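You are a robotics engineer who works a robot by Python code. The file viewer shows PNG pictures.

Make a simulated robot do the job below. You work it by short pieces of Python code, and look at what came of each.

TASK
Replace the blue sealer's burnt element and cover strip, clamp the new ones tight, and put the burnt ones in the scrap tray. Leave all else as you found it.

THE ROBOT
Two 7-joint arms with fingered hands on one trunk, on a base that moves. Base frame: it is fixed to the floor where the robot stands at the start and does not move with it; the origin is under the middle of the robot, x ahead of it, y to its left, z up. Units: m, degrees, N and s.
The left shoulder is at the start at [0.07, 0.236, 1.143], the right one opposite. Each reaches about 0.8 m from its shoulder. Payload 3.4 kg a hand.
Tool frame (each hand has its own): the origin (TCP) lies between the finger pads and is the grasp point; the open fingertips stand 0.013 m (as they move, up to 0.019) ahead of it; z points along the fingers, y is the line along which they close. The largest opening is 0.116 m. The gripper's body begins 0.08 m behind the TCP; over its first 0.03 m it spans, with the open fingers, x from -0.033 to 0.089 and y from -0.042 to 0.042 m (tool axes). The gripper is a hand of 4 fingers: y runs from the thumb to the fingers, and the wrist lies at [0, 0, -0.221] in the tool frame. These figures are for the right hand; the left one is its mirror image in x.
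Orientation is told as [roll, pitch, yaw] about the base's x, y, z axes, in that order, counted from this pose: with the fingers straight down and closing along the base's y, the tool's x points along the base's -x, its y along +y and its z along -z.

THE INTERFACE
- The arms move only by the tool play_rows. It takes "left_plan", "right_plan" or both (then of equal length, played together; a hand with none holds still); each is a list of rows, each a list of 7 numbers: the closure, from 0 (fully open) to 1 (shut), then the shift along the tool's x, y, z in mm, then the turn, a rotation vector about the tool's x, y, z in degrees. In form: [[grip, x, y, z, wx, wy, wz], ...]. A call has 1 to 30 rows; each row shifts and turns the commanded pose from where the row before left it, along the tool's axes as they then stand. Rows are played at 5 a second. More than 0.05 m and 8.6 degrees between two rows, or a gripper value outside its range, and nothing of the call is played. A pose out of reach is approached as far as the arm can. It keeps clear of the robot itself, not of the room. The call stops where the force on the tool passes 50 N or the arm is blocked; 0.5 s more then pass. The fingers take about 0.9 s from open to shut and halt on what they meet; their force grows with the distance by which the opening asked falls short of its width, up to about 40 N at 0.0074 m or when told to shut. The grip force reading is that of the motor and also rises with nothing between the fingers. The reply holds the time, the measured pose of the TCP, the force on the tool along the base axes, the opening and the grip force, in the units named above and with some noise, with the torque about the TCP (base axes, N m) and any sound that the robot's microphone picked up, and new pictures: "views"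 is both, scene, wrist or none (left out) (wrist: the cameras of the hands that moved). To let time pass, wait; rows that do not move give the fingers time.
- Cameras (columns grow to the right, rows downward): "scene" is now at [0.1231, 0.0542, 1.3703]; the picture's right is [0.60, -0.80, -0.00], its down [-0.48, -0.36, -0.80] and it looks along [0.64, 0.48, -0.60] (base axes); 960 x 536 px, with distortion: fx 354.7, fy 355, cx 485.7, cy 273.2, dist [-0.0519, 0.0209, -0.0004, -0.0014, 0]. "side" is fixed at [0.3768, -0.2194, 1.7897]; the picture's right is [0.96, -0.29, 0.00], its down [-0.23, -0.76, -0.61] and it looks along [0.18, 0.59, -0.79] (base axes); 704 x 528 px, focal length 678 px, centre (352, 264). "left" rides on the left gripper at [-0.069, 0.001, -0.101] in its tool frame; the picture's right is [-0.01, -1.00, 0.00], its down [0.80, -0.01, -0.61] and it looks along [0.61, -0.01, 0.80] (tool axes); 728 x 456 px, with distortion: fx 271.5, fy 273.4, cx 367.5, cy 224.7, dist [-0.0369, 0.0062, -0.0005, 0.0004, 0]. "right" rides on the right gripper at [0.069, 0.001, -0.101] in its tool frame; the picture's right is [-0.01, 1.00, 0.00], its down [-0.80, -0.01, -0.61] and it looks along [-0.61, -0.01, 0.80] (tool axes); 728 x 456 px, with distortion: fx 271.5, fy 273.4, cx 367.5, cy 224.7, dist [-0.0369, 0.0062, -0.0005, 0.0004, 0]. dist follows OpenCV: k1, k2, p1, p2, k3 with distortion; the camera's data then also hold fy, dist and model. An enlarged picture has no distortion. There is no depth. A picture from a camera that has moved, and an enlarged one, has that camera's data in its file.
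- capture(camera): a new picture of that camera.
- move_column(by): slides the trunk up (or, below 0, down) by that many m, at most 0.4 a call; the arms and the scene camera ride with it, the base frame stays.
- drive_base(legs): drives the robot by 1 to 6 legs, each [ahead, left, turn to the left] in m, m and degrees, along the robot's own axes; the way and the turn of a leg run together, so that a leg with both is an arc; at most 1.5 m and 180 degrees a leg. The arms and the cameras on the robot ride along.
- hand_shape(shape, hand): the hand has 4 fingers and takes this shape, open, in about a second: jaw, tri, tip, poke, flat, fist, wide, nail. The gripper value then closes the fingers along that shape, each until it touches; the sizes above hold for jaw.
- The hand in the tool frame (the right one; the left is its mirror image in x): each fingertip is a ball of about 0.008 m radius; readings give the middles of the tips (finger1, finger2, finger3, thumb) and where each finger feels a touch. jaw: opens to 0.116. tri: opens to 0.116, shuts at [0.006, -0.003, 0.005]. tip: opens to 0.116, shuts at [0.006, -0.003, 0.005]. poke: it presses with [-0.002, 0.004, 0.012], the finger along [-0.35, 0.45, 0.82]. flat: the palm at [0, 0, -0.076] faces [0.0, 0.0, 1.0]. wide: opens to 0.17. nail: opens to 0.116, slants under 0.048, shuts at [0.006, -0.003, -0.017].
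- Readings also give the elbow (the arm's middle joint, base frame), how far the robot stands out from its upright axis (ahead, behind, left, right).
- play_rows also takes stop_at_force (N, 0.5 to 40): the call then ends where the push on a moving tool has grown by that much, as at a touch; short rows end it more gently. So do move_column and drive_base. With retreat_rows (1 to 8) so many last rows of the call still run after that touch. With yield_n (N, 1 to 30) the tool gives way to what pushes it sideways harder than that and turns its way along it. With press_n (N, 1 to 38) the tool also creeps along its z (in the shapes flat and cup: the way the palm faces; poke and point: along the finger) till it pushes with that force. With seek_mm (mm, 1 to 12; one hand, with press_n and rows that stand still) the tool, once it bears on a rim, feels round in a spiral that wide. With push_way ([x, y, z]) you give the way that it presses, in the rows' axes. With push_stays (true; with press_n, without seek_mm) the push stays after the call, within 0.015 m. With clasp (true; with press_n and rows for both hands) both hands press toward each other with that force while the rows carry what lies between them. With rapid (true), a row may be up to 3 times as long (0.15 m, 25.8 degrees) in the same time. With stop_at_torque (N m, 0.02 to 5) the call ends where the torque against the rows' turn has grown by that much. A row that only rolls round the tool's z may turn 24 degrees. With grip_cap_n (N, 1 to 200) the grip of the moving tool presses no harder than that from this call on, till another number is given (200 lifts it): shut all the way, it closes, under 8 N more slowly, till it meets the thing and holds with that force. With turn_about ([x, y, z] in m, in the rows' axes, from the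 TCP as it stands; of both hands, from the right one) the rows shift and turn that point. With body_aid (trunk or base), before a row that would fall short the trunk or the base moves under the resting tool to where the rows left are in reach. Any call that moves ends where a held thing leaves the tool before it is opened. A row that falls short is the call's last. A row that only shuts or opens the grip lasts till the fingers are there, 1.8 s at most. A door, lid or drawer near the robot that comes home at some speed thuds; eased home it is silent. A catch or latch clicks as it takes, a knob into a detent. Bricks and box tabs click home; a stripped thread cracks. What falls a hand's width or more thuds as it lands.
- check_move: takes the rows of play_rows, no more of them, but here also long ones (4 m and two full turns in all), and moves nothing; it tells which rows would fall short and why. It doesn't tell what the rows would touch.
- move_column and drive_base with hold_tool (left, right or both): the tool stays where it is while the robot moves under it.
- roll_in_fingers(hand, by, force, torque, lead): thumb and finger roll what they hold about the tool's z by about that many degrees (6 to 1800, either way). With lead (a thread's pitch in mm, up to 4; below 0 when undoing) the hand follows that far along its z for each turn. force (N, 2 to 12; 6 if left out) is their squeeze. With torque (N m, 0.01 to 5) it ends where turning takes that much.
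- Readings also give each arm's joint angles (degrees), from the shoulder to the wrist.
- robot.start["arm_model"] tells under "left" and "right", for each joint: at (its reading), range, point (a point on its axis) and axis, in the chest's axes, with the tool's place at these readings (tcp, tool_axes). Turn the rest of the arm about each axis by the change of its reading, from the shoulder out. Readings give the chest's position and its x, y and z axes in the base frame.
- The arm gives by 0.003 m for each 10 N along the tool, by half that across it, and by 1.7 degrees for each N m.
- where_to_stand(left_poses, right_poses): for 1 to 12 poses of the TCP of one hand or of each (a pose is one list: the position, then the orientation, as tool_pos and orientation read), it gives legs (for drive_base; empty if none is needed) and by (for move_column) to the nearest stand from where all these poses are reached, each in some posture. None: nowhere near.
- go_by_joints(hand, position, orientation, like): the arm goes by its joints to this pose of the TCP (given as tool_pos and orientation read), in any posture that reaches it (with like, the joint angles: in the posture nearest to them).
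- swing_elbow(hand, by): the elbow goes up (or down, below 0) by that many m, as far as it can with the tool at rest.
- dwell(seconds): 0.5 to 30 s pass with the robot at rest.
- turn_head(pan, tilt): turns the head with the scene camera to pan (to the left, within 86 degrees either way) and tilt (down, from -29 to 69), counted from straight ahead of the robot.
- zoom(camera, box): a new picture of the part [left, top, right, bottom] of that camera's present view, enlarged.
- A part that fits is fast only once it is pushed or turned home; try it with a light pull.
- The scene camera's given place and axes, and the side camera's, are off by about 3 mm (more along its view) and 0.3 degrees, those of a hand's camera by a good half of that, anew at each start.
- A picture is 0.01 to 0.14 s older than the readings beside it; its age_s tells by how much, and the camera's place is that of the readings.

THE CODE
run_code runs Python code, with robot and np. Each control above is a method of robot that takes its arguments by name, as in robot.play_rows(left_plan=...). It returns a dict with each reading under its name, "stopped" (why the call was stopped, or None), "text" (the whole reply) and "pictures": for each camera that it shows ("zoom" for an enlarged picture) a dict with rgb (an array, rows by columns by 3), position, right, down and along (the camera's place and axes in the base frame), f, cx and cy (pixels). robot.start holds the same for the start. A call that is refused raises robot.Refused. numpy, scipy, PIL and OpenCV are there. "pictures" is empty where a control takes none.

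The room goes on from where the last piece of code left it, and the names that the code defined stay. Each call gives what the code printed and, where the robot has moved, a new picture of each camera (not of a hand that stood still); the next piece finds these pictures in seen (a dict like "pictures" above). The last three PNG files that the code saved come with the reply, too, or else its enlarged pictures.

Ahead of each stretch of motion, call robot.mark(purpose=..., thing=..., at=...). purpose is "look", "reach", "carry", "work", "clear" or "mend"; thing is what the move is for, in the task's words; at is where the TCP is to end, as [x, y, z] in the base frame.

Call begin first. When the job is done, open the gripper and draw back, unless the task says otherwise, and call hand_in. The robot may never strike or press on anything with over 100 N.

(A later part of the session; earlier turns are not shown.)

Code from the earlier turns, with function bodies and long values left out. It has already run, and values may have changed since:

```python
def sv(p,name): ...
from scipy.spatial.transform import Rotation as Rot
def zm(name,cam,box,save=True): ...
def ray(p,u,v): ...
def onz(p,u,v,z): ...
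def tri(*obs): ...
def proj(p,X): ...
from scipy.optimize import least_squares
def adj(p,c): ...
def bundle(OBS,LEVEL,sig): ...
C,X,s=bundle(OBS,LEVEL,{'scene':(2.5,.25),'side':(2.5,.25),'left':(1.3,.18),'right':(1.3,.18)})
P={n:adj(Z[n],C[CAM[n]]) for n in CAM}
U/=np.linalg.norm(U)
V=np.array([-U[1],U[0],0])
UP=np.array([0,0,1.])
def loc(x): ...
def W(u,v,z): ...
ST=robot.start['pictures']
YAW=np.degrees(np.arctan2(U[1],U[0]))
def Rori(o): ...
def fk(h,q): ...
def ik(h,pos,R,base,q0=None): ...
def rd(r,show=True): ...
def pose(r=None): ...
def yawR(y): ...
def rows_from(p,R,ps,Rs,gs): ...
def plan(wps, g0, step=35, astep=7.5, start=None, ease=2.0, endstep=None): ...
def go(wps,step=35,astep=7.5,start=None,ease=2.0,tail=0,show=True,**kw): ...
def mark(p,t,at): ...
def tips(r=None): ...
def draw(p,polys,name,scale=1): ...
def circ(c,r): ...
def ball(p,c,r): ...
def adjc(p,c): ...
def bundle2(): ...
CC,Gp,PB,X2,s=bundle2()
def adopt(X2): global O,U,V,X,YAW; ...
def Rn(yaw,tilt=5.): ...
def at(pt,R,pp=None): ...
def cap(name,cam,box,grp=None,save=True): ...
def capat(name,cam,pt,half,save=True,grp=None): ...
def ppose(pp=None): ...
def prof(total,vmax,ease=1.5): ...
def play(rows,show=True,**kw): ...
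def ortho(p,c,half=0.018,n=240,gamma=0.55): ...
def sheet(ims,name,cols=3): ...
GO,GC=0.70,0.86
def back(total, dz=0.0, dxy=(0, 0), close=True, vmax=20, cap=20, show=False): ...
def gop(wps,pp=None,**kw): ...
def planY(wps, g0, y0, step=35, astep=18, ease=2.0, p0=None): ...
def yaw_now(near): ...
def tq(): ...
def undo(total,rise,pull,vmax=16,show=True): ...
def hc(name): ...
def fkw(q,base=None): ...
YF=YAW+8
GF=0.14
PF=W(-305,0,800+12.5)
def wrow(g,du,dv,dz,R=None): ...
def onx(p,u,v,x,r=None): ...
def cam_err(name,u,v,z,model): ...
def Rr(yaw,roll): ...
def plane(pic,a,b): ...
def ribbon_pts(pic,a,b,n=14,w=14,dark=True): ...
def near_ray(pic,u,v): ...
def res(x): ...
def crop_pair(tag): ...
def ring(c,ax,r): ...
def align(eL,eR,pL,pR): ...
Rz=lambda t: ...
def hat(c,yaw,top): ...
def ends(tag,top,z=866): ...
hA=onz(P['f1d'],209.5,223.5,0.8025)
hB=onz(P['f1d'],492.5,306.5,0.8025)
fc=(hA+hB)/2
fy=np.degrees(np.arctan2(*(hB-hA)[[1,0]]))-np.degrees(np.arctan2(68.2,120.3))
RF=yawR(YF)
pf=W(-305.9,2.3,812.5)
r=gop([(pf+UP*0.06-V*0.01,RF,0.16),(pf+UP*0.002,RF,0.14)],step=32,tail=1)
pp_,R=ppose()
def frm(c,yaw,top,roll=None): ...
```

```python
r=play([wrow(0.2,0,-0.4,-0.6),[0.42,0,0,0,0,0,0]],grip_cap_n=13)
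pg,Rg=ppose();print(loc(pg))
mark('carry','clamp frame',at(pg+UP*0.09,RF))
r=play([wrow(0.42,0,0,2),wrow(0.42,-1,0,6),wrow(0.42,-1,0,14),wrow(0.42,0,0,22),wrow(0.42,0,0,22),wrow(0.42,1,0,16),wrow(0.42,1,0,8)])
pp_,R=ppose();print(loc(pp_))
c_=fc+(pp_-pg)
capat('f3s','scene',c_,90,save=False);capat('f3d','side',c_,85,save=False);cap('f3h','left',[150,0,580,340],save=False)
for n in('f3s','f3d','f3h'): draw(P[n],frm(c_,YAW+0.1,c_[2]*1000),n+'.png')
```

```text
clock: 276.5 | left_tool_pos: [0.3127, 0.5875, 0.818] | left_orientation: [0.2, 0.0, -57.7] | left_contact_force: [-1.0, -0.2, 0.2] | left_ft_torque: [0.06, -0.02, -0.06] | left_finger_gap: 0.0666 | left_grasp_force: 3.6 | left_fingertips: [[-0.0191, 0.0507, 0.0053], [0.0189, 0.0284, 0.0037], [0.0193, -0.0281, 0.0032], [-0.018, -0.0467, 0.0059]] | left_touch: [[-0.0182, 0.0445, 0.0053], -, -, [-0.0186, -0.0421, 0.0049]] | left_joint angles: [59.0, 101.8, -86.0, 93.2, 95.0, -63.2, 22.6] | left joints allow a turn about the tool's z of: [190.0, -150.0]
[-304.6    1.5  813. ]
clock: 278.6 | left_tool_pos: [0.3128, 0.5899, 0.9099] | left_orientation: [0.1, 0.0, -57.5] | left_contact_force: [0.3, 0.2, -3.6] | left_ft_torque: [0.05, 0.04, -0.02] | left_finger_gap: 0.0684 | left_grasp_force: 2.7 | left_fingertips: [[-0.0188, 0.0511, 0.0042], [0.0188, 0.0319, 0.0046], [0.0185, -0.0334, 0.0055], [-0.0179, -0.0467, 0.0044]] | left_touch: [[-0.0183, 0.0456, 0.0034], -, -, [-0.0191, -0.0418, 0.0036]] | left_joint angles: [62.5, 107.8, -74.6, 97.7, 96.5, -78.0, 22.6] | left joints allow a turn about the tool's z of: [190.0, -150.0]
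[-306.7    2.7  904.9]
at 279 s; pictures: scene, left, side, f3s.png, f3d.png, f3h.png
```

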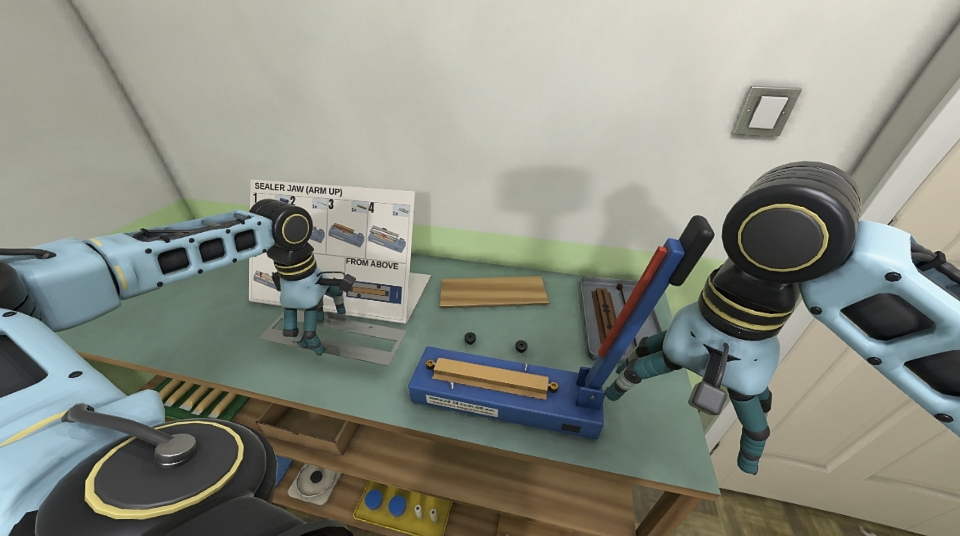

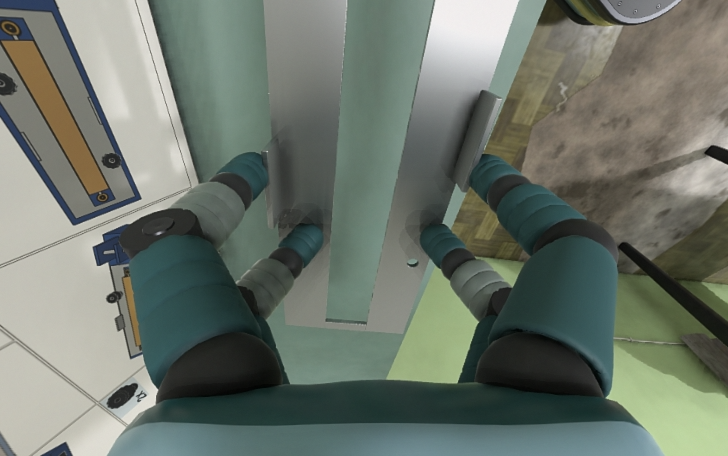

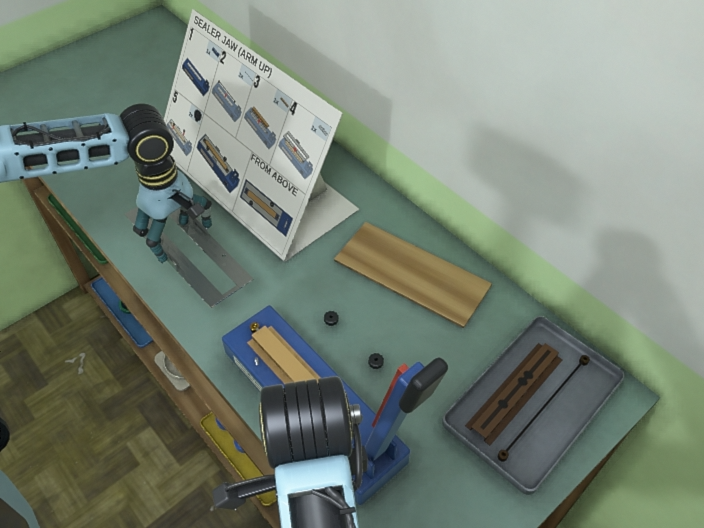

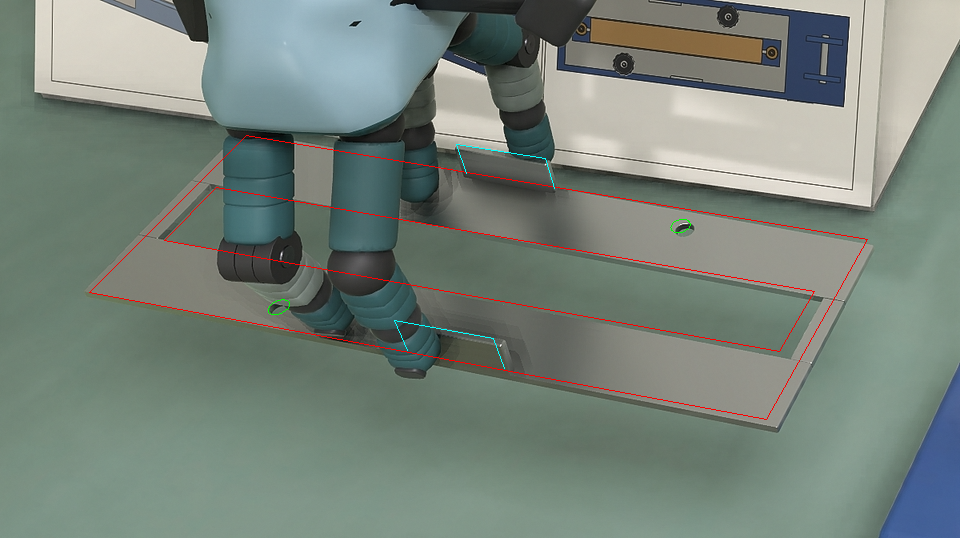

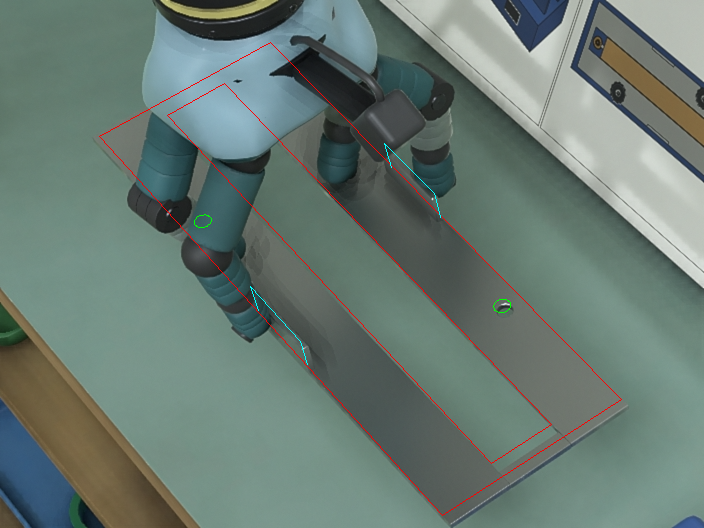

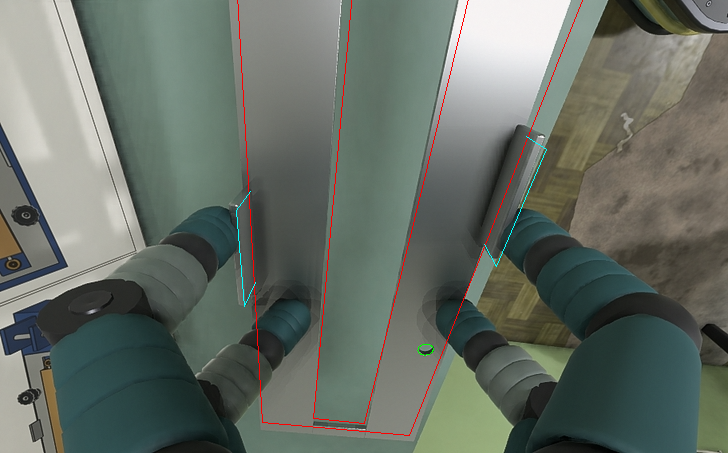

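```python
mark('carry','clamp frame',at(W(-1,0,870),RF))
r=gop([(W(-60,0,905),RF,0.42),(W(-1,-0.5,893),RF,0.42)],step=32,ease=2.5,tail=1)
pp_,R=ppose();print(loc(pp_))
c_=fc+(pp_-pg)
capat('f4s','scene',c_,125,save=False);capat('f4d','side',W(-70,0,880),60,save=False);cap('f4h','left',[150,0,580,340],save=False)
for n in('f4s','f4d','f4h'): draw(P[n],frm(c_,YAW+0.1,c_[2]*1000),n+'.png')
```

```text
clock: 281.9 | left_tool_pos: [0.4355, 0.3079, 0.8973] | left_orientation: [0.1, -0.2, -57.5] | left_contact_force: [-0.8, 0.8, -3.2] | left_ft_torque: [0.05, 0.04, -0.02] | left_finger_gap: 0.0727 | left_grasp_force: 12.7 | left_fingertips: [[-0.0189, 0.0503, 0.0041], [0.019, 0.0366, 0.0049], [0.0189, -0.0377, 0.005], [-0.0179, -0.0467, 0.0044]] | left_touch: [[-0.0178, 0.0452, 0.004], -, -, [-0.0189, -0.043, 0.0044]] | left_joint angles: [66.3, 69.4, -70.6, 112.2, 81.2, -90.1, 73.6] | left joints allow a turn about the tool's z of: [240.0, -100.0]
[  0.8  -2.1 892.4]
at 282 s; pictures: scene, left, side, f4s.png, f4d.png, f4h.png
```

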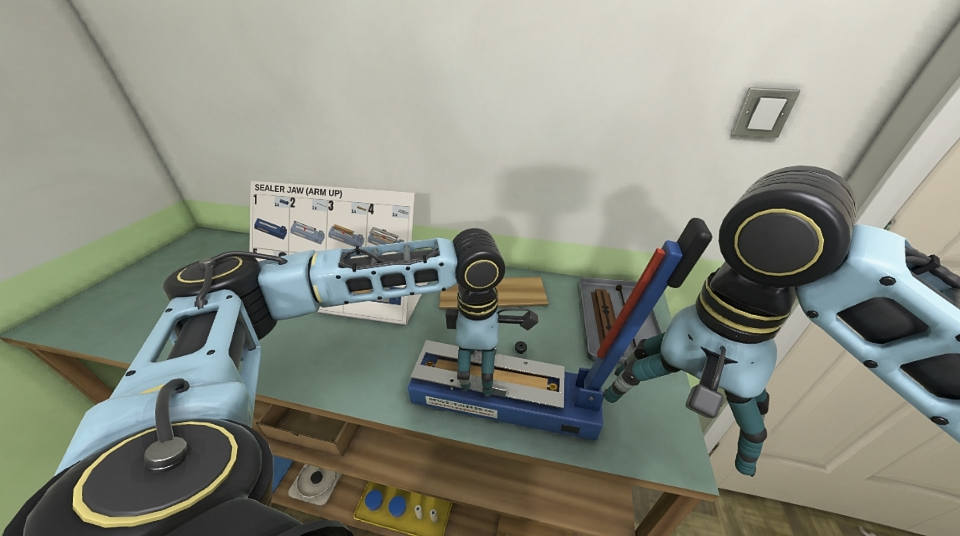

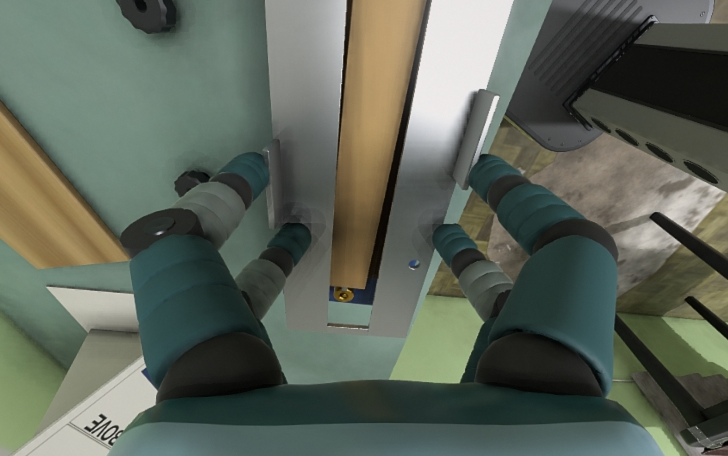

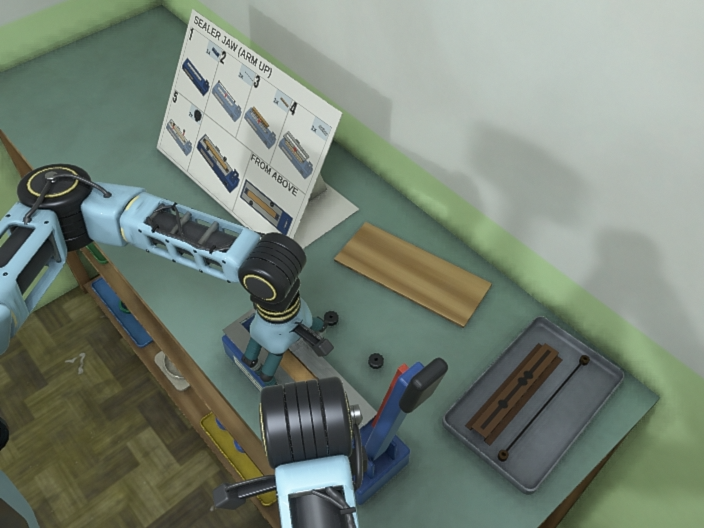

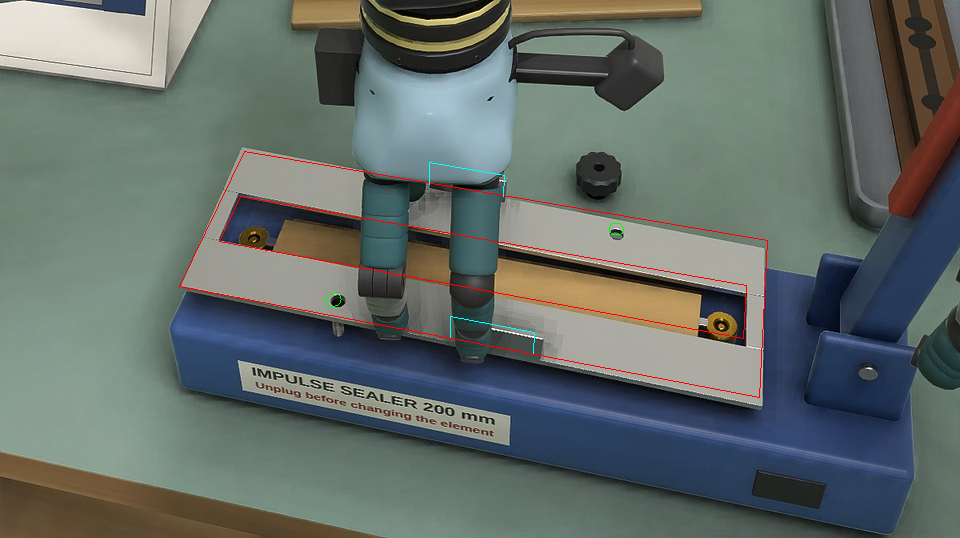

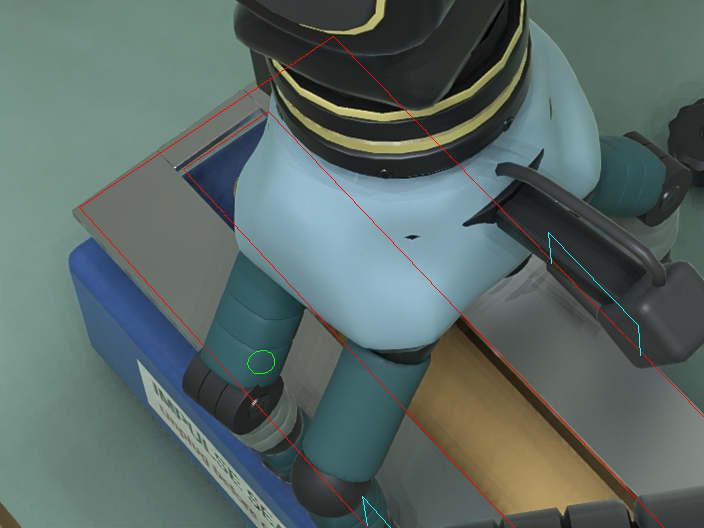

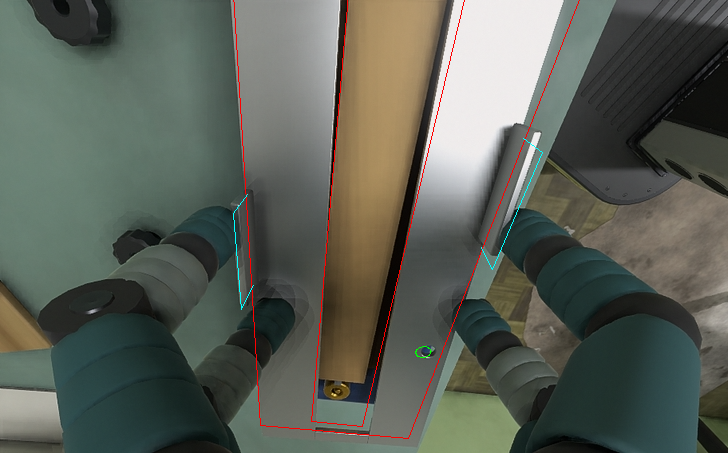

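```python
capat('f5L','scene',W(-95,0,880),48);capat('f5R','scene',W(95,0,880),56)
print(CC.keys())
rp=robot.zoom(camera='right',box=[480,20,728,200]) 
```

```text
dict_keys(['scene', 'side', 'left', 'right'])
at 282 s; pictures: f5L.png, f5R.png
```

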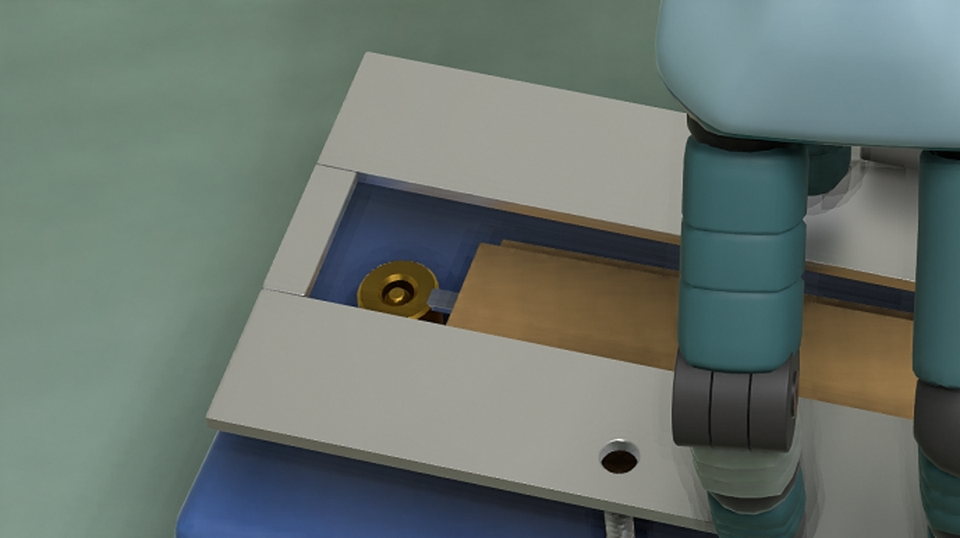

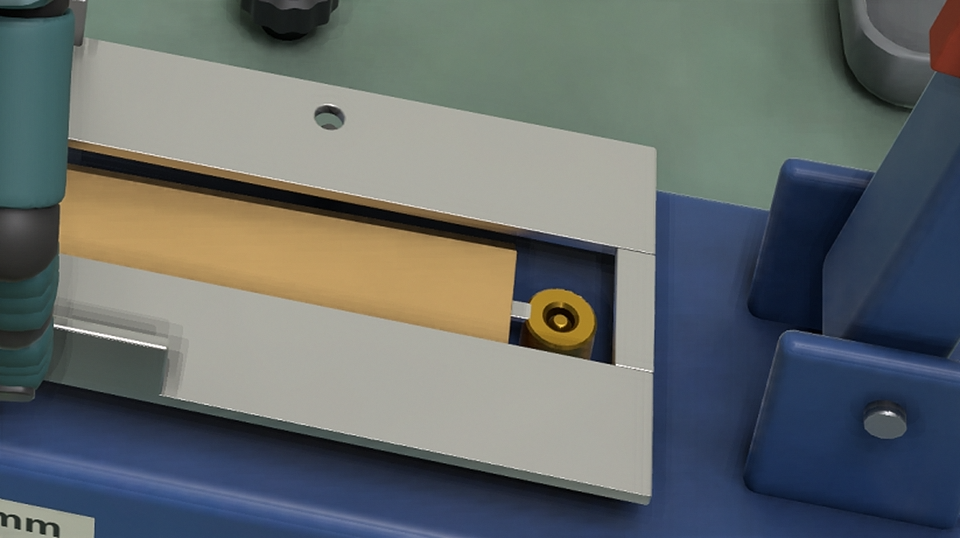

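```python
print(loc(onz(P['f5L'],398,294,0.8669)),loc(onz(P['f5R'],560,320,0.8669)))
cap('f5r','right',[500,30,728,190]);capat('f5dR','side',W(100,30,880),30);capat('f5dL','side',W(-115,-15,880),30)
```

```text
[-113.2    0.6  866.9] [113.1   0.1 866.9]
at 282 s; pictures: f5r.png, f5dR.png, f5dL.png
```

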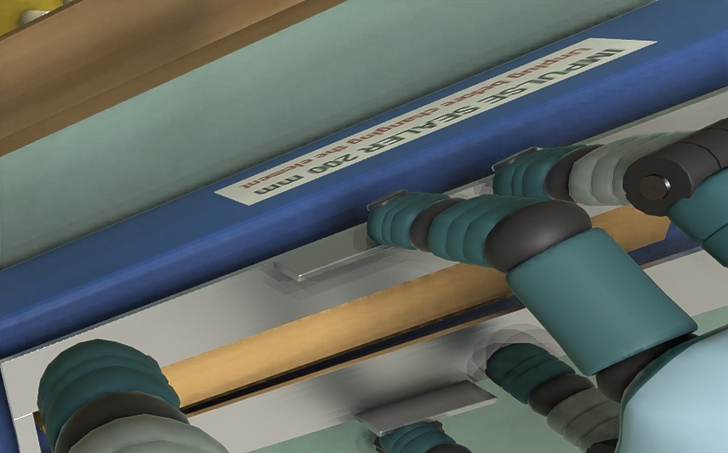

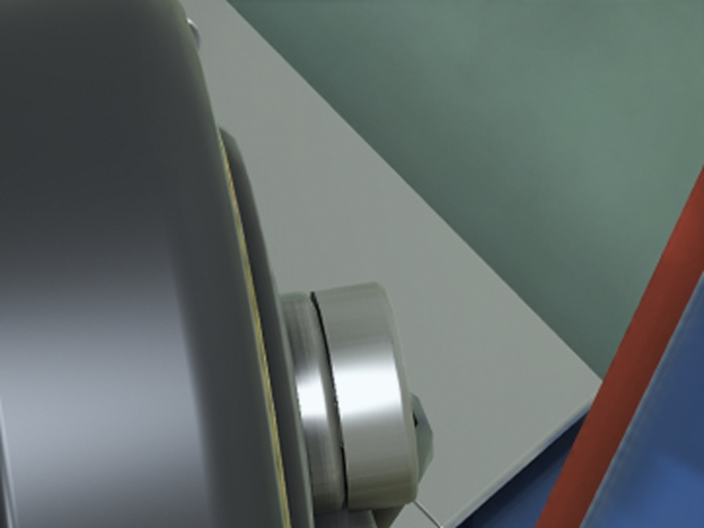

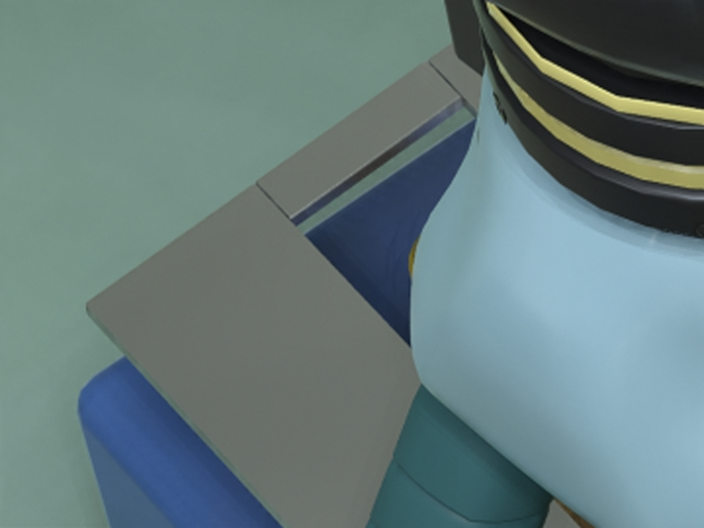

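```python
def fitframe(obs,x0=(0,0,880,0,0,0),show=True):
    def pt(x,m): 
        q=Rot.from_rotvec(np.radians(x[3:6])).apply(m)+x[:3];return W(*q)
    def f(x): return np.concatenate([(proj(P[n],pt(x,np.array(m,float)))-np.array(uv))*(np.linalg.norm(P[n]['position']-W(0,0,870))*1000/P[n]['f']) for n,uv,m in obs])
    s=least_squares(f,np.array(x0,float))
    if show: print(np.round(s.x,2),'res',np.round(s.fun,1))
    return s.x,(lambda m:pt(s.x,np.array(m,float)))
obs=[('f5L',(366,51),(-131.2,42.6,0)),('f5L',(206,418),(-131.2,-42.6,0)),('f5L',(316,164),(-131.2,14.4,0)),('f5L',(263,289),(-131.2,-14.4,0)),('f5L',(358,172),(-122.7,14.4,0)),('f5L',(306,296),(-122.7,-14.4,0)),('f5L',(619.5,456),(-60.15,-34.1,0)),
('f5R',(329,116.5),(60.15,34.1,0)),('f5R',(657,148),(131.2,42.6,0)),('f5R',(651,497),(131.2,-42.6,0)),('f5R',(616,248),(122.7,14.4,0)),('f5R',(614,365),(122.7,-14.4,0)),
('f5dL',(85,304),(-131.2,-42.6,0)),('f5dL',(256,183),(-131.2,-14.4,0)),('f5dL',(428,61),(-131.2,14.4,0)),('f5dL',(290,219),(-122.7,-14.4,0)),('f5dL',(462,97),(-122.7,14.4,0)),('f5dR',(441,527),(131.2,14.4,0))]
xf,fp=fitframe(obs)
print('holes',loc(fp((-60.15,-34.1,-3))),loc(fp((60.15,34.1,-3))),'ends',loc(fp((-113,0,-3))),loc(fp((113,0,-3))))
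print('studs',[loc(np.array(v)) for v in (ST.values() if isinstance(ST,dict) else ST)] if np.size(ST)>1 else ST)
print(loc(ppose()[0]))
```

```text
[  0.96  -0.84 879.58   0.56   3.85   1.78] res [-0.3  0.  -0.1 -0.1 -0.1 -0.  -0.2 -0.3  0.3  0.1  0.3  0.2 -0.1  0.5
  0.2 -0.2  0.1 -0.   0.1 -0.1 -0.2 -0.2 -0.5 -0.2  0.1 -0.3 -0.1 -0.3
 -0.5 -0.3  0.5  0.3  0.1  0.3  0.   0.8]
holes [-58.2 -36.8 880.2] [ 59.7  35.2 872.9] ends [-111.9   -4.3  884.2] [113.4   2.7 869. ]
studs {'scene': {'position': array([0.1231, 0.0542, 1.3703]), 'right': array([ 0.5987, -0.801 , -0.0002]), 'down': array([-0.477 , -0.3563, -0.8034]), 'along': array([ 0.6435,  0.4811, -0.5954]), 'f': 354.7, 'cx': 485.7, 'cy': 273.2, 'fy': 355.0, 'dist': array([-0.0519,  0.0209, -0.0004, -0.0014,  0.    ]), 'model': 'radial', 'age_s': 0.045, 'rgb': array([[[160, 159, 146],
        [160, 160, 146],
        [160, 159, 146],
        ...,
        [154, 153, 143],
        [150, 149, 139],
        [143, 141, 132]],

       [[162, 161, 148],
        [161, 160, 147],
        [160, 160, 147],
        ...,
        [151, 150, 140],
        [147, 145, 135],
        [141, 139, 129]],

       [[161, 160, 146],
        [160, 160, 146],
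        [161, 160, 147],
        ...,
        [147, 146, 136],
        [141, 140, 130],
        [133, 131, 121]],

       ...,

       [[178, 212, 226],
        [178, 213, 226],
        [179, 213, 226],
        ...,
        [ 92,  89,  79],
        [ 93,  90,  81],
        [110, 107,  97]],

       [[178, 213, 226],
        [179, 213, 226],
        [178, 211, 225],
        ...,
        [121, 119, 111],
        [129, 126, 119],
        [127, 124, 116]],

       [[178, 213, 226],
        [178, 212, 226],
        [178, 211, 225],
        ...,
        [125, 124, 116],
        [116, 115, 107],
        [110, 108, 101]]], shape=(536, 960, 3), dtype=uint8)}, 'right': {'position': array([0.3425, 0.0198, 1.1324]), 'right': array([ 0.009 ,  1.    , -0.0016]), 'down': array([ 0.796 , -0.0062,  0.6053]), 'along': array([ 0.6052, -0.0067, -0.796 ]), 'f': 271.5, 'cx': 367.5, 'cy': 224.7, 'fy': 273.4, 'dist': array([-0.0369,  0.0062, -0.0005,  0.0004,  0.    ]), 'model': 'radial', 'age_s': 0.029, 'rgb': array([[[158, 147, 106],
        [156, 146, 106],
        [160, 150, 110],
        ...,
        [150, 175, 160],
        [150, 174, 160],
        [149, 173, 159]],

       [[156, 146, 105],
        [160, 151, 111],
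        [161, 152, 112],
        ...,
        [150, 174, 159],
        [149, 172, 158],
        [148, 171, 157]],

       [[161, 150, 110],
        [161, 151, 111],
        [162, 153, 113],
        ...,
        [148, 172, 157],
        [148, 171, 157],
        [147, 169, 156]],

       ...,

       [[203, 201, 183],
        [201, 199, 181],
        [201, 200, 182],
        ...,
        [223, 221, 205],
        [223, 221, 206],
        [222, 221, 205]],

       [[202, 201, 182],
        [201, 200, 181],
        [203, 202, 184],
        ...,
        [224, 222, 206],
        [223, 221, 206],
        [224, 223, 207]],

       [[202, 201, 182],
        [201, 200, 181],
        [203, 202, 184],
        ...,
        [222, 220, 204],
        [223, 221, 205],
        [223, 222, 206]]], shape=(456, 728, 3), dtype=uint8)}, 'left': {'position': array([0.4065, 0.3598, 1.1323]), 'right': array([ 0.0094, -1.    ,  0.0014]), 'down': array([-0.7944, -0.0067,  0.6074]), 'along': array([-0.6073, -0.0068, -0.7944]), 'f': 271.5, 'cx': 367.5, 'cy': 224.7, 'fy': 273.4, 'dist': array([-0.0369,  0.0062, -0.0005,  0.0004,  0.    ]), 'model': 'radial', 'age_s': 0.038, 'rgb': array([[[220, 220, 210],
        [220, 219, 209],
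        [220, 220, 210],
        ...,
        [100,  91,  63],
        [ 99,  90,  63],
        [ 99,  90,  62]],

       [[221, 221, 211],
        [220, 219, 209],
        [222, 221, 211],
        ...,
        [ 99,  90,  63],
        [ 97,  88,  62],
        [ 97,  87,  61]],

       [[219, 220, 210],
        [221, 219, 210],
        [221, 220, 210],
        ...,
        [ 99,  89,  63],
        [ 99,  89,  64],
        [ 97,  87,  62]],

       ...,

       [[196, 199, 186],
        [197, 198, 186],
        [196, 198, 186],
        ...,
        [ 54,  55,  51],
        [ 53,  54,  50],
        [ 54,  54,  50]],

       [[196, 199, 186],
        [197, 199, 187],
        [196, 199, 187],
        ...,
        [ 54,  54,  51],
        [ 54,  54,  50],
        [ 53,  54,  49]],

       [[195, 198, 186],
        [195, 198, 186],
        [195, 198, 187],
        ...,
        [ 54,  53,  50],
        [ 53,  53,  48],
        [ 53,  55,  48]]], shape=(456, 728, 3), dtype=uint8)}, 'side': {'position': array([ 0.3768, -0.2194,  1.7897]), 'right': array([ 0.9571, -0.2896,  0.    ]), 'down': array([-0.229 , -0.7569, -0.6121]), 'along': array([ 0.1773,  0.5859, -0.7908]), 'f': 678.4, 'cx': 352.0, 'cy': 264.0, 'age_s': 0.072, 'rgb': array([[[155, 164, 156],
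        [155, 163, 155],
        [155, 163, 155],
        ...,
        [194, 202, 195],
        [194, 203, 195],
        [192, 203, 193]],

       [[155, 165, 156],
        [154, 163, 155],
        [157, 165, 157],
        ...,
        [196, 203, 195],
        [195, 203, 194],
        [193, 203, 193]],

       [[155, 165, 156],
        [155, 164, 155],
        [155, 164, 155],
        ...,
        [195, 202, 194],
        [195, 203, 195],
        [194, 202, 194]],

       ...,

       [[ 54,  53,  43],
        [ 54,  53,  44],
        [ 53,  53,  44],
        ...,
        [131, 154, 114],
        [132, 156, 115],
        [131, 155, 114]],

       [[ 54,  54,  45],
        [ 53,  53,  44],
        [ 53,  53,  43],
        ...,
        [131, 154, 114],
        [130, 153, 113],
        [132, 156, 115]],

       [[ 53,  53,  45],
        [ 53,  53,  44],
        [ 53,  53,  44],
        ...,
        [132, 155, 116],
        [131, 154, 114],
        [132, 155, 114]]], shape=(528, 704, 3), dtype=uint8)}}
[  0.8  -2.1 892.4]
at 282 s; pictures: none, as the robot has not moved
```

```python
B3=np.array([U,V,UP]).T
def frame_corr(xf,z,v0=0.1,n=3):
    # new TCP pose that puts the frame level, centred, with its top at z
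    p,R=pose();Rw=B3@Rot.from_rotvec(np.radians(xf[3:6])).as_matrix().T@B3.T
    return Rw@(p-W(*xf[:3]))+W(0,v0,z),Rw@R
p2,R2=frame_corr(xf,878.5)
p,R=pose();print((p2-p)@B3*1000)
mark('carry','clamp frame',p2-UP*0.018)
from scipy.spatial.transform import Slerp
sl=Slerp([0,1],Rot.from_matrix([R,R2]));ts=[0.3,0.7,1.0,1.0]
r=play(rows_from(p,R,[p+(p2-p)*t for t in ts],[sl(t).as_matrix() for t in ts],[0.42]*4))
print(loc(ppose()[0]))
def fviews(tag,z):
    capat(tag+'L','scene',W(-95,0,880),48,save=False);capat(tag+'R','scene',W(95,0,880),56,save=False);capat(tag+'dL','side',W(-115,-15,880),30,save=False)
    for n in('L','R','dL'): draw(P[tag+n],frm(W(0,0.1,0),YAW,z)[:4],tag+n+'.png')
fviews('f6',878.5)
```

```text
[-2.2198  1.7124 -2.3608]
clock: 283.4 | left_tool_pos: [0.4372, 0.3098, 0.8949] | left_orientation: [-0.9, -3.7, -59.3] | left_contact_force: [0.7, 1.1, -4.1] | left_ft_torque: [0.07, 0.06, 0.03] | left_finger_gap: 0.064 | left_grasp_force: 4.0 | left_fingertips: [[-0.0189, 0.0503, 0.0041], [0.0192, 0.0263, 0.0046], [0.0188, -0.026, 0.0046], [-0.0179, -0.0467, 0.0044]] | left_touch: [[-0.0183, 0.0447, 0.0038], -, -, [-0.0194, -0.0413, 0.0031]] | left_joint angles: [65.0, 71.9, -69.7, 111.8, 83.7, -86.2, 68.9] | left joints allow a turn about the tool's z of: [240.0, -100.0]
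[  0.1  -0.5 891.1]
at 283 s; pictures: scene, left, side, f6L.png, f6R.png, f6dL.png
```

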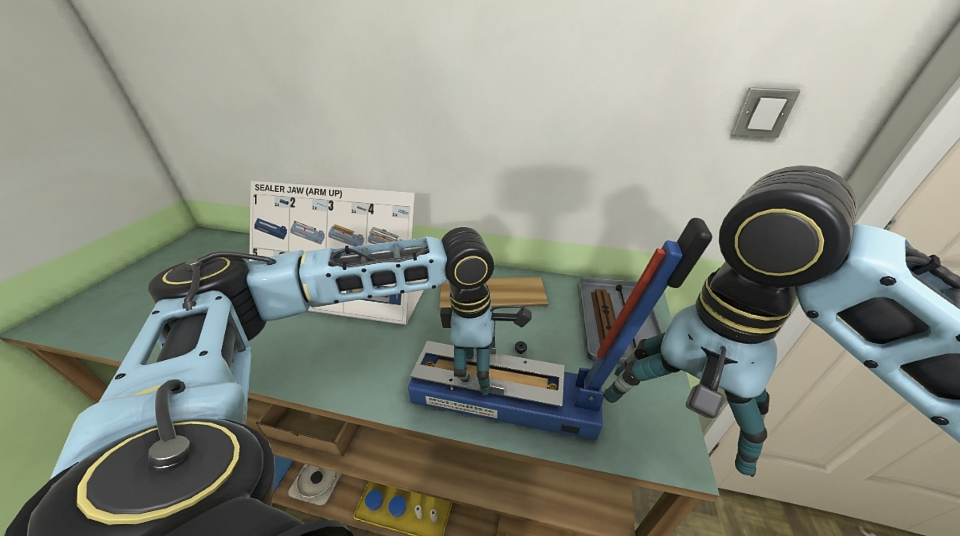

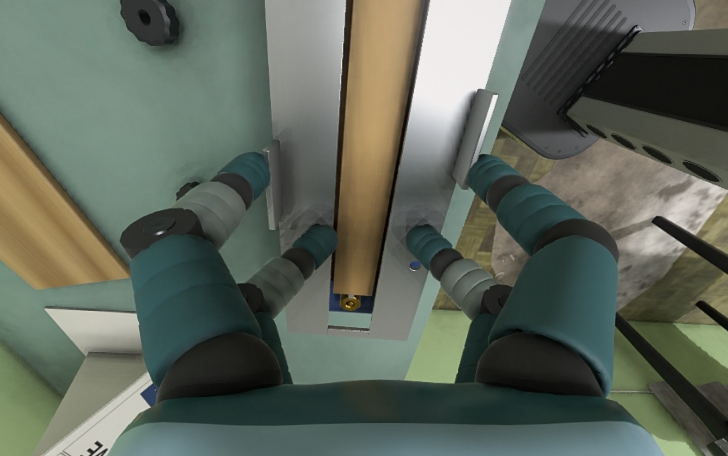

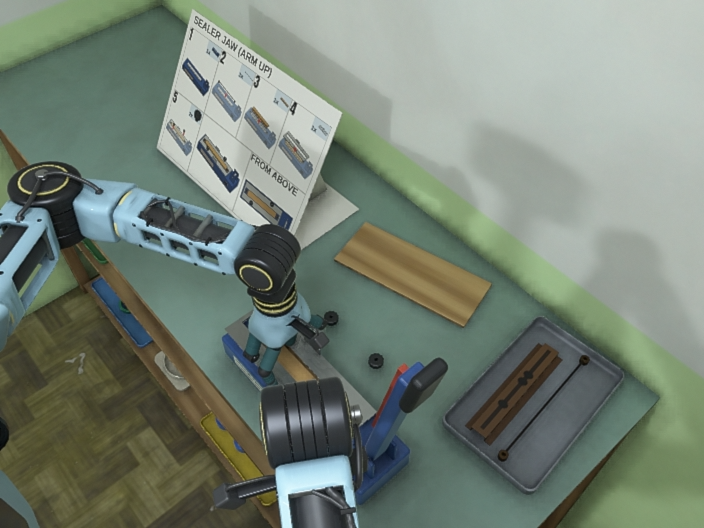

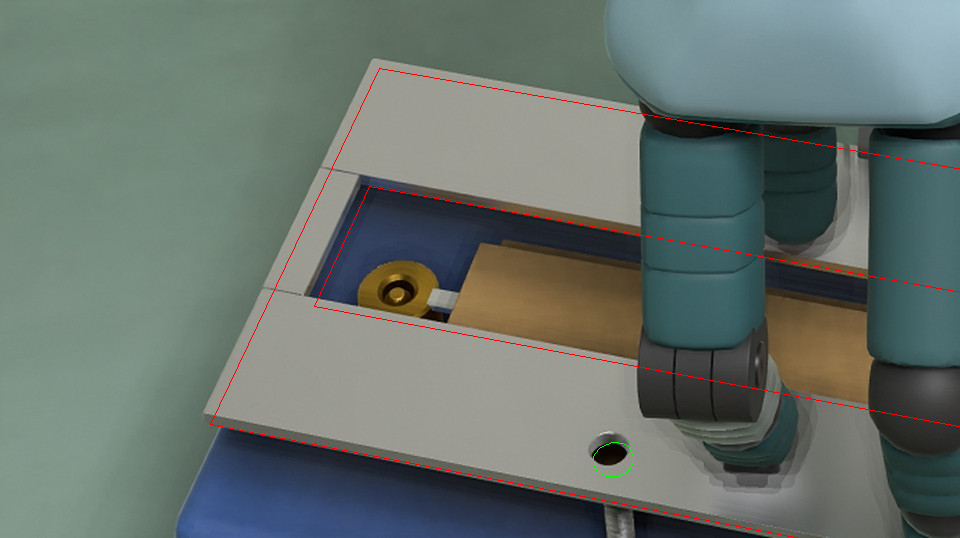

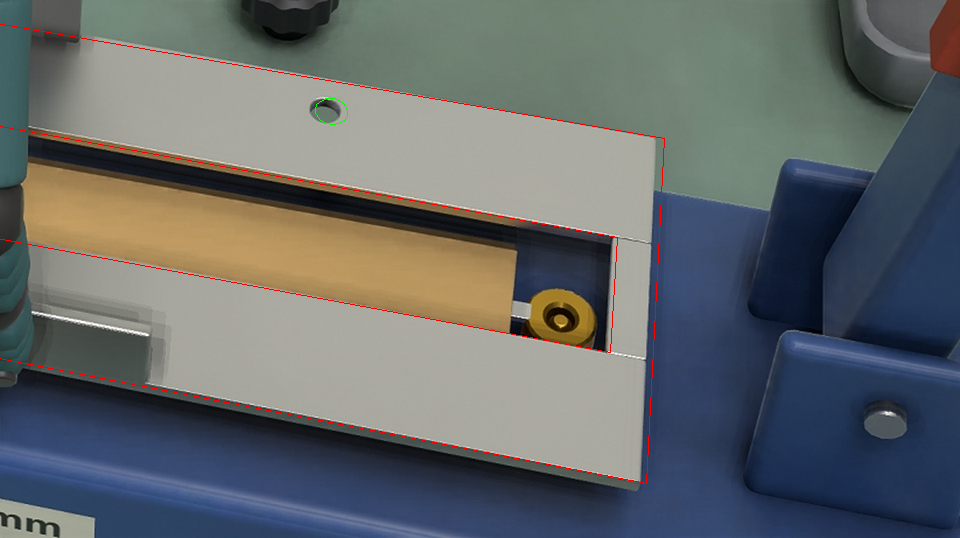

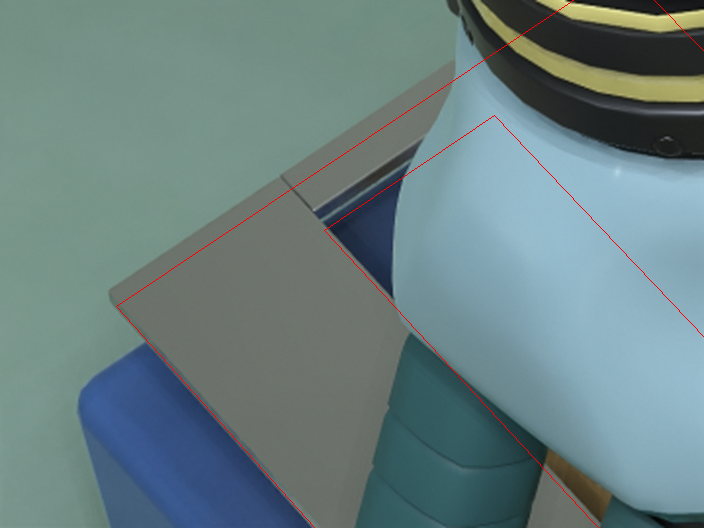

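```python
obs=[('f6L',(373,58),(-131.2,42.6,0)),('f6L',(203,415),(-131.2,-42.6,0)),('f6L',(320,167),(-131.2,14.4,0)),('f6L',(262,288),(-131.2,-14.4,0)),('f6L',(361,175),(-122.7,14.4,0)),('f6L',(305,295),(-122.7,-14.4,0)),('f6L',(608.5,449),(-60.15,-34.1,0)),
('f6R',(325,110),(60.15,34.1,0)),('f6R',(656,138),(131.2,42.6,0)),('f6R',(640,483),(131.2,-42.6,0)),('f6R',(612,236),(122.7,14.4,0)),('f6R',(606,352),(122.7,-14.4,0)),
('f6dL',(108,293),(-131.2,-42.6,0)),('f6dL',(281,176),(-131.2,-14.4,0)),('f6dL',(313,210),(-122.7,-14.4,0))]
xf,fp=fitframe(obs)
print('holes',loc(fp((-60.15,-34.1,-3))),loc(fp((60.15,34.1,-3))),'ends',loc(fp((-113,0,-3))),loc(fp((113,0,-3))))
p2,R2=frame_corr(xf,xf[2]);p,R=pose();print((p2-p)@B3*1000)
```

```text
[ -1.14   0.62 879.13  -0.19   1.05   0.3 ] res [-0.4 -0.1 -0.1 -0.3 -0.2  0.1  0.  -0.1  0.2  0.1  0.3  0.2 -0.   0.4
  0.2 -0.2  0.3  0.   0.2 -0.  -0.2  0.1 -0.4 -0.  -0.  -0.4 -0.3 -0.2
  0.3  0.6]
holes [-61.2 -33.8 877.3] [ 58.8  35.  874.9] ends [-114.2    0.   878.2] [111.8   1.2 874.1]
[ 0.8385 -0.4813 -0.3418]
at 283 s; pictures: none, as the robot has not moved
```

```python
p2,R2=frame_corr(xf,xf[2]-1.0);p,R=pose()
sl=Slerp([0,1],Rot.from_matrix([R,R2]))
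ps=[p+(p2-p)*0.6,p2]+[p2-UP*z/1000 for z in(1.5,3.5,6,9.5,13,16,18,19)]
mark('carry','clamp frame',ps[-1])
r=play(rows_from(p,R,ps,[sl(0.6).as_matrix()]+[R2]*9,[0.42]*10),stop_at_force=7)
print(loc(ppose()[0]))
fviews('f7',859.8)
```

```text
clock: 286.1 | left_tool_pos: [0.4376, 0.3094, 0.8765] | left_orientation: [-0.7, -4.9, -59.7] | left_contact_force: [0.0, 0.8, 1.0] | left_ft_torque: [0.02, -0.12, -0.03] | left_finger_gap: 0.0667 | left_grasp_force: 11.6 | left_fingertips: [[-0.0189, 0.0503, 0.0041], [0.0189, 0.0308, 0.0044], [0.0189, -0.0316, 0.005], [-0.0184, -0.0471, 0.0042]] | left_touch: [[-0.0173, 0.0443, 0.0039], -, -, [-0.0192, -0.0404, 0.0037]] | left_joint angles: [62.6, 72.4, -70.5, 111.6, 82.4, -82.4, 68.0] | left joints allow a turn about the tool's z of: [240.0, -100.0]
[  0.7  -0.4 873.1]
at 286 s; pictures: scene, left, side, f7L.png, f7R.png, f7dL.png
```

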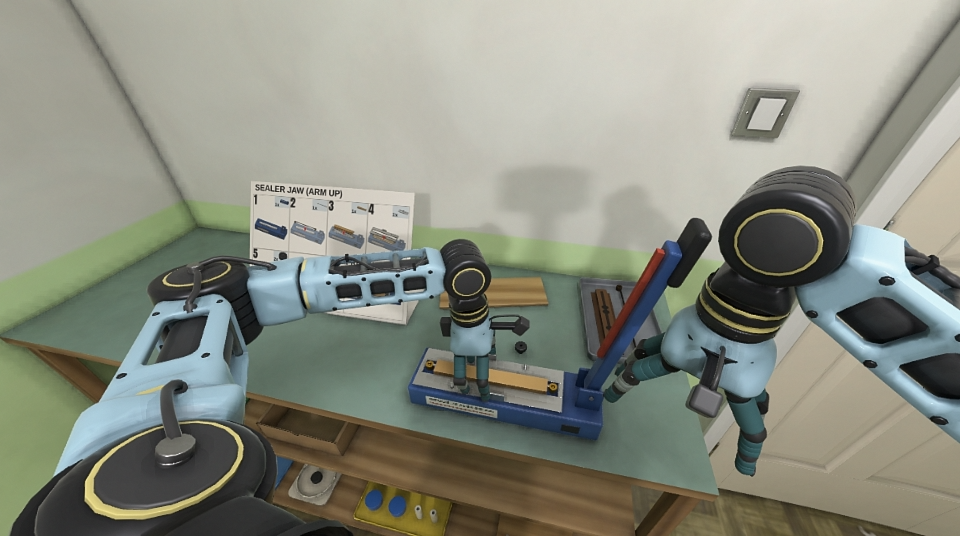

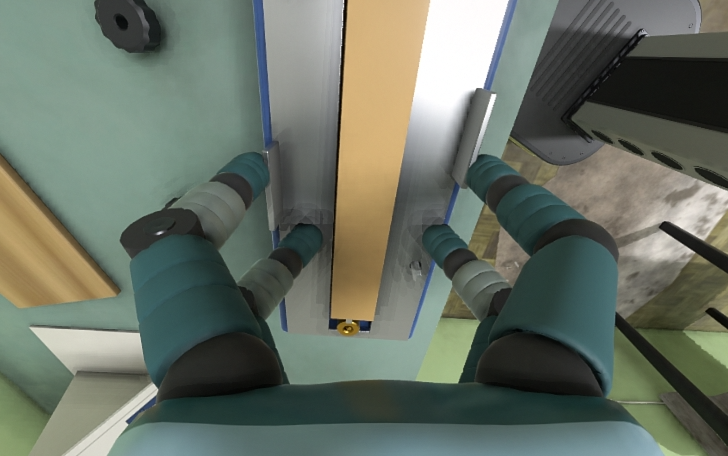

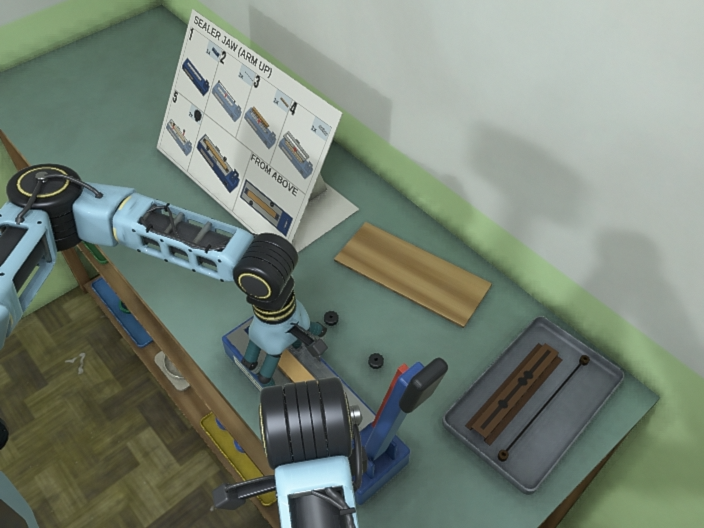

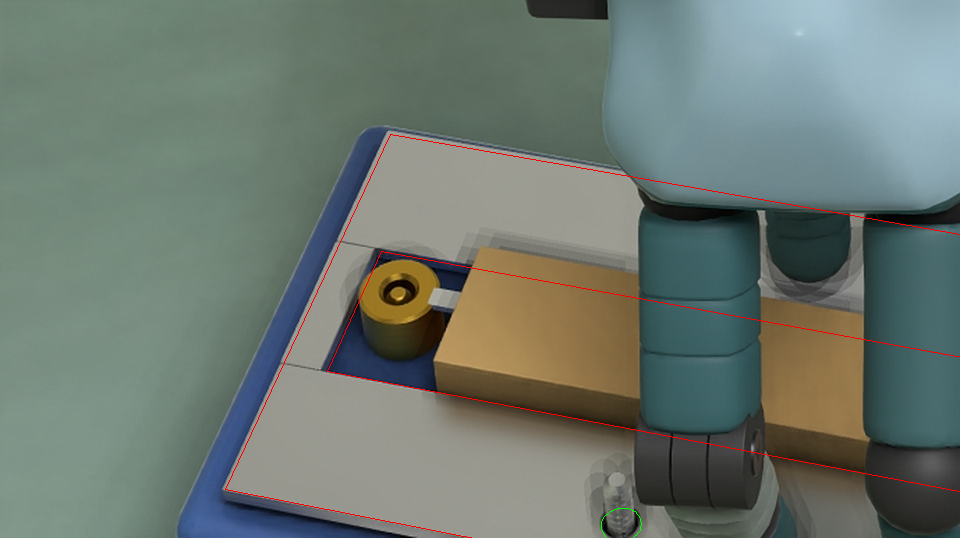

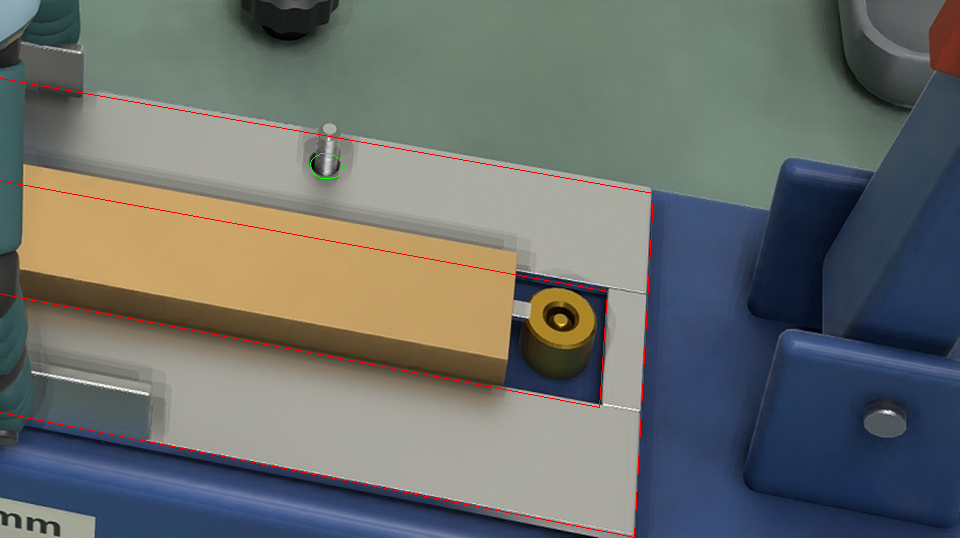

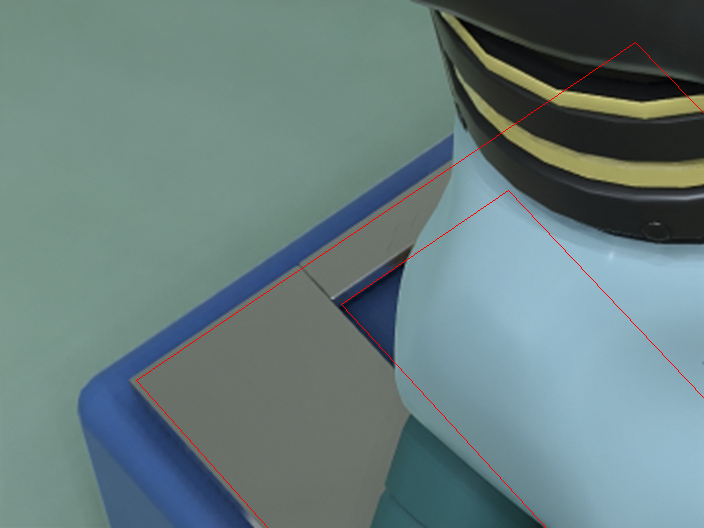

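```python
mark('clear','clamp frame',at(W(0,2,905),RF))
r=play([[0.17,0,0,0,0,0,0]],show=False)
pp_,R=ppose();R25=yawR(25);nA=W(-70.7,125,819.7)
mark('reach','clamp nut',at(nA-UP*0.003,R25))
r=gop([(pp_+UP*0.033,yawR(-57),0.17),(W(-45,85,908),yawR(-5),0.55),(nA+UP*0.05,R25,GO),(nA+UP*0.012,R25,GO)],step=30,astep=8.3,tail=1)
pp_,R=ppose();print(loc(pp_))
hc('n1h');capat('n1s','scene',nA,35,save=False);capat('n1d','side',nA,35,save=False)
for n in('n1h','n1s','n1d'): draw(P[n],[(circ(nA,0.011),'red'),([nA],'red')]+[([t],'yellow') for t in tips()],n+'.png')
```

```text
clock: 291.7 | left_tool_pos: [0.5163, 0.4015, 0.8347] | left_orientation: [0.0, 0.2, 25.0] | left_contact_force: [0.1, 0.9, -1.0] | left_ft_torque: [-0.01, 0.02, -0.01] | left_finger_gap: 0.0348 | left_grasp_force: 0.1 | left_fingertips: [[-0.0192, 0.0256, 0.0044], [0.0197, 0.025, 0.0053], [0.0194, -0.0251, 0.0049], [-0.0183, -0.0265, 0.0054]] | left_joint angles: [62.5, 60.0, -69.4, 79.0, 77.6, -84.0, 131.9] | left joints allow a turn about the tool's z of: [300.0, -40.0]
[-70.1 126.4 829.6]
at 292 s; pictures: scene, left, side, n1h.png, n1s.png, n1d.png
```

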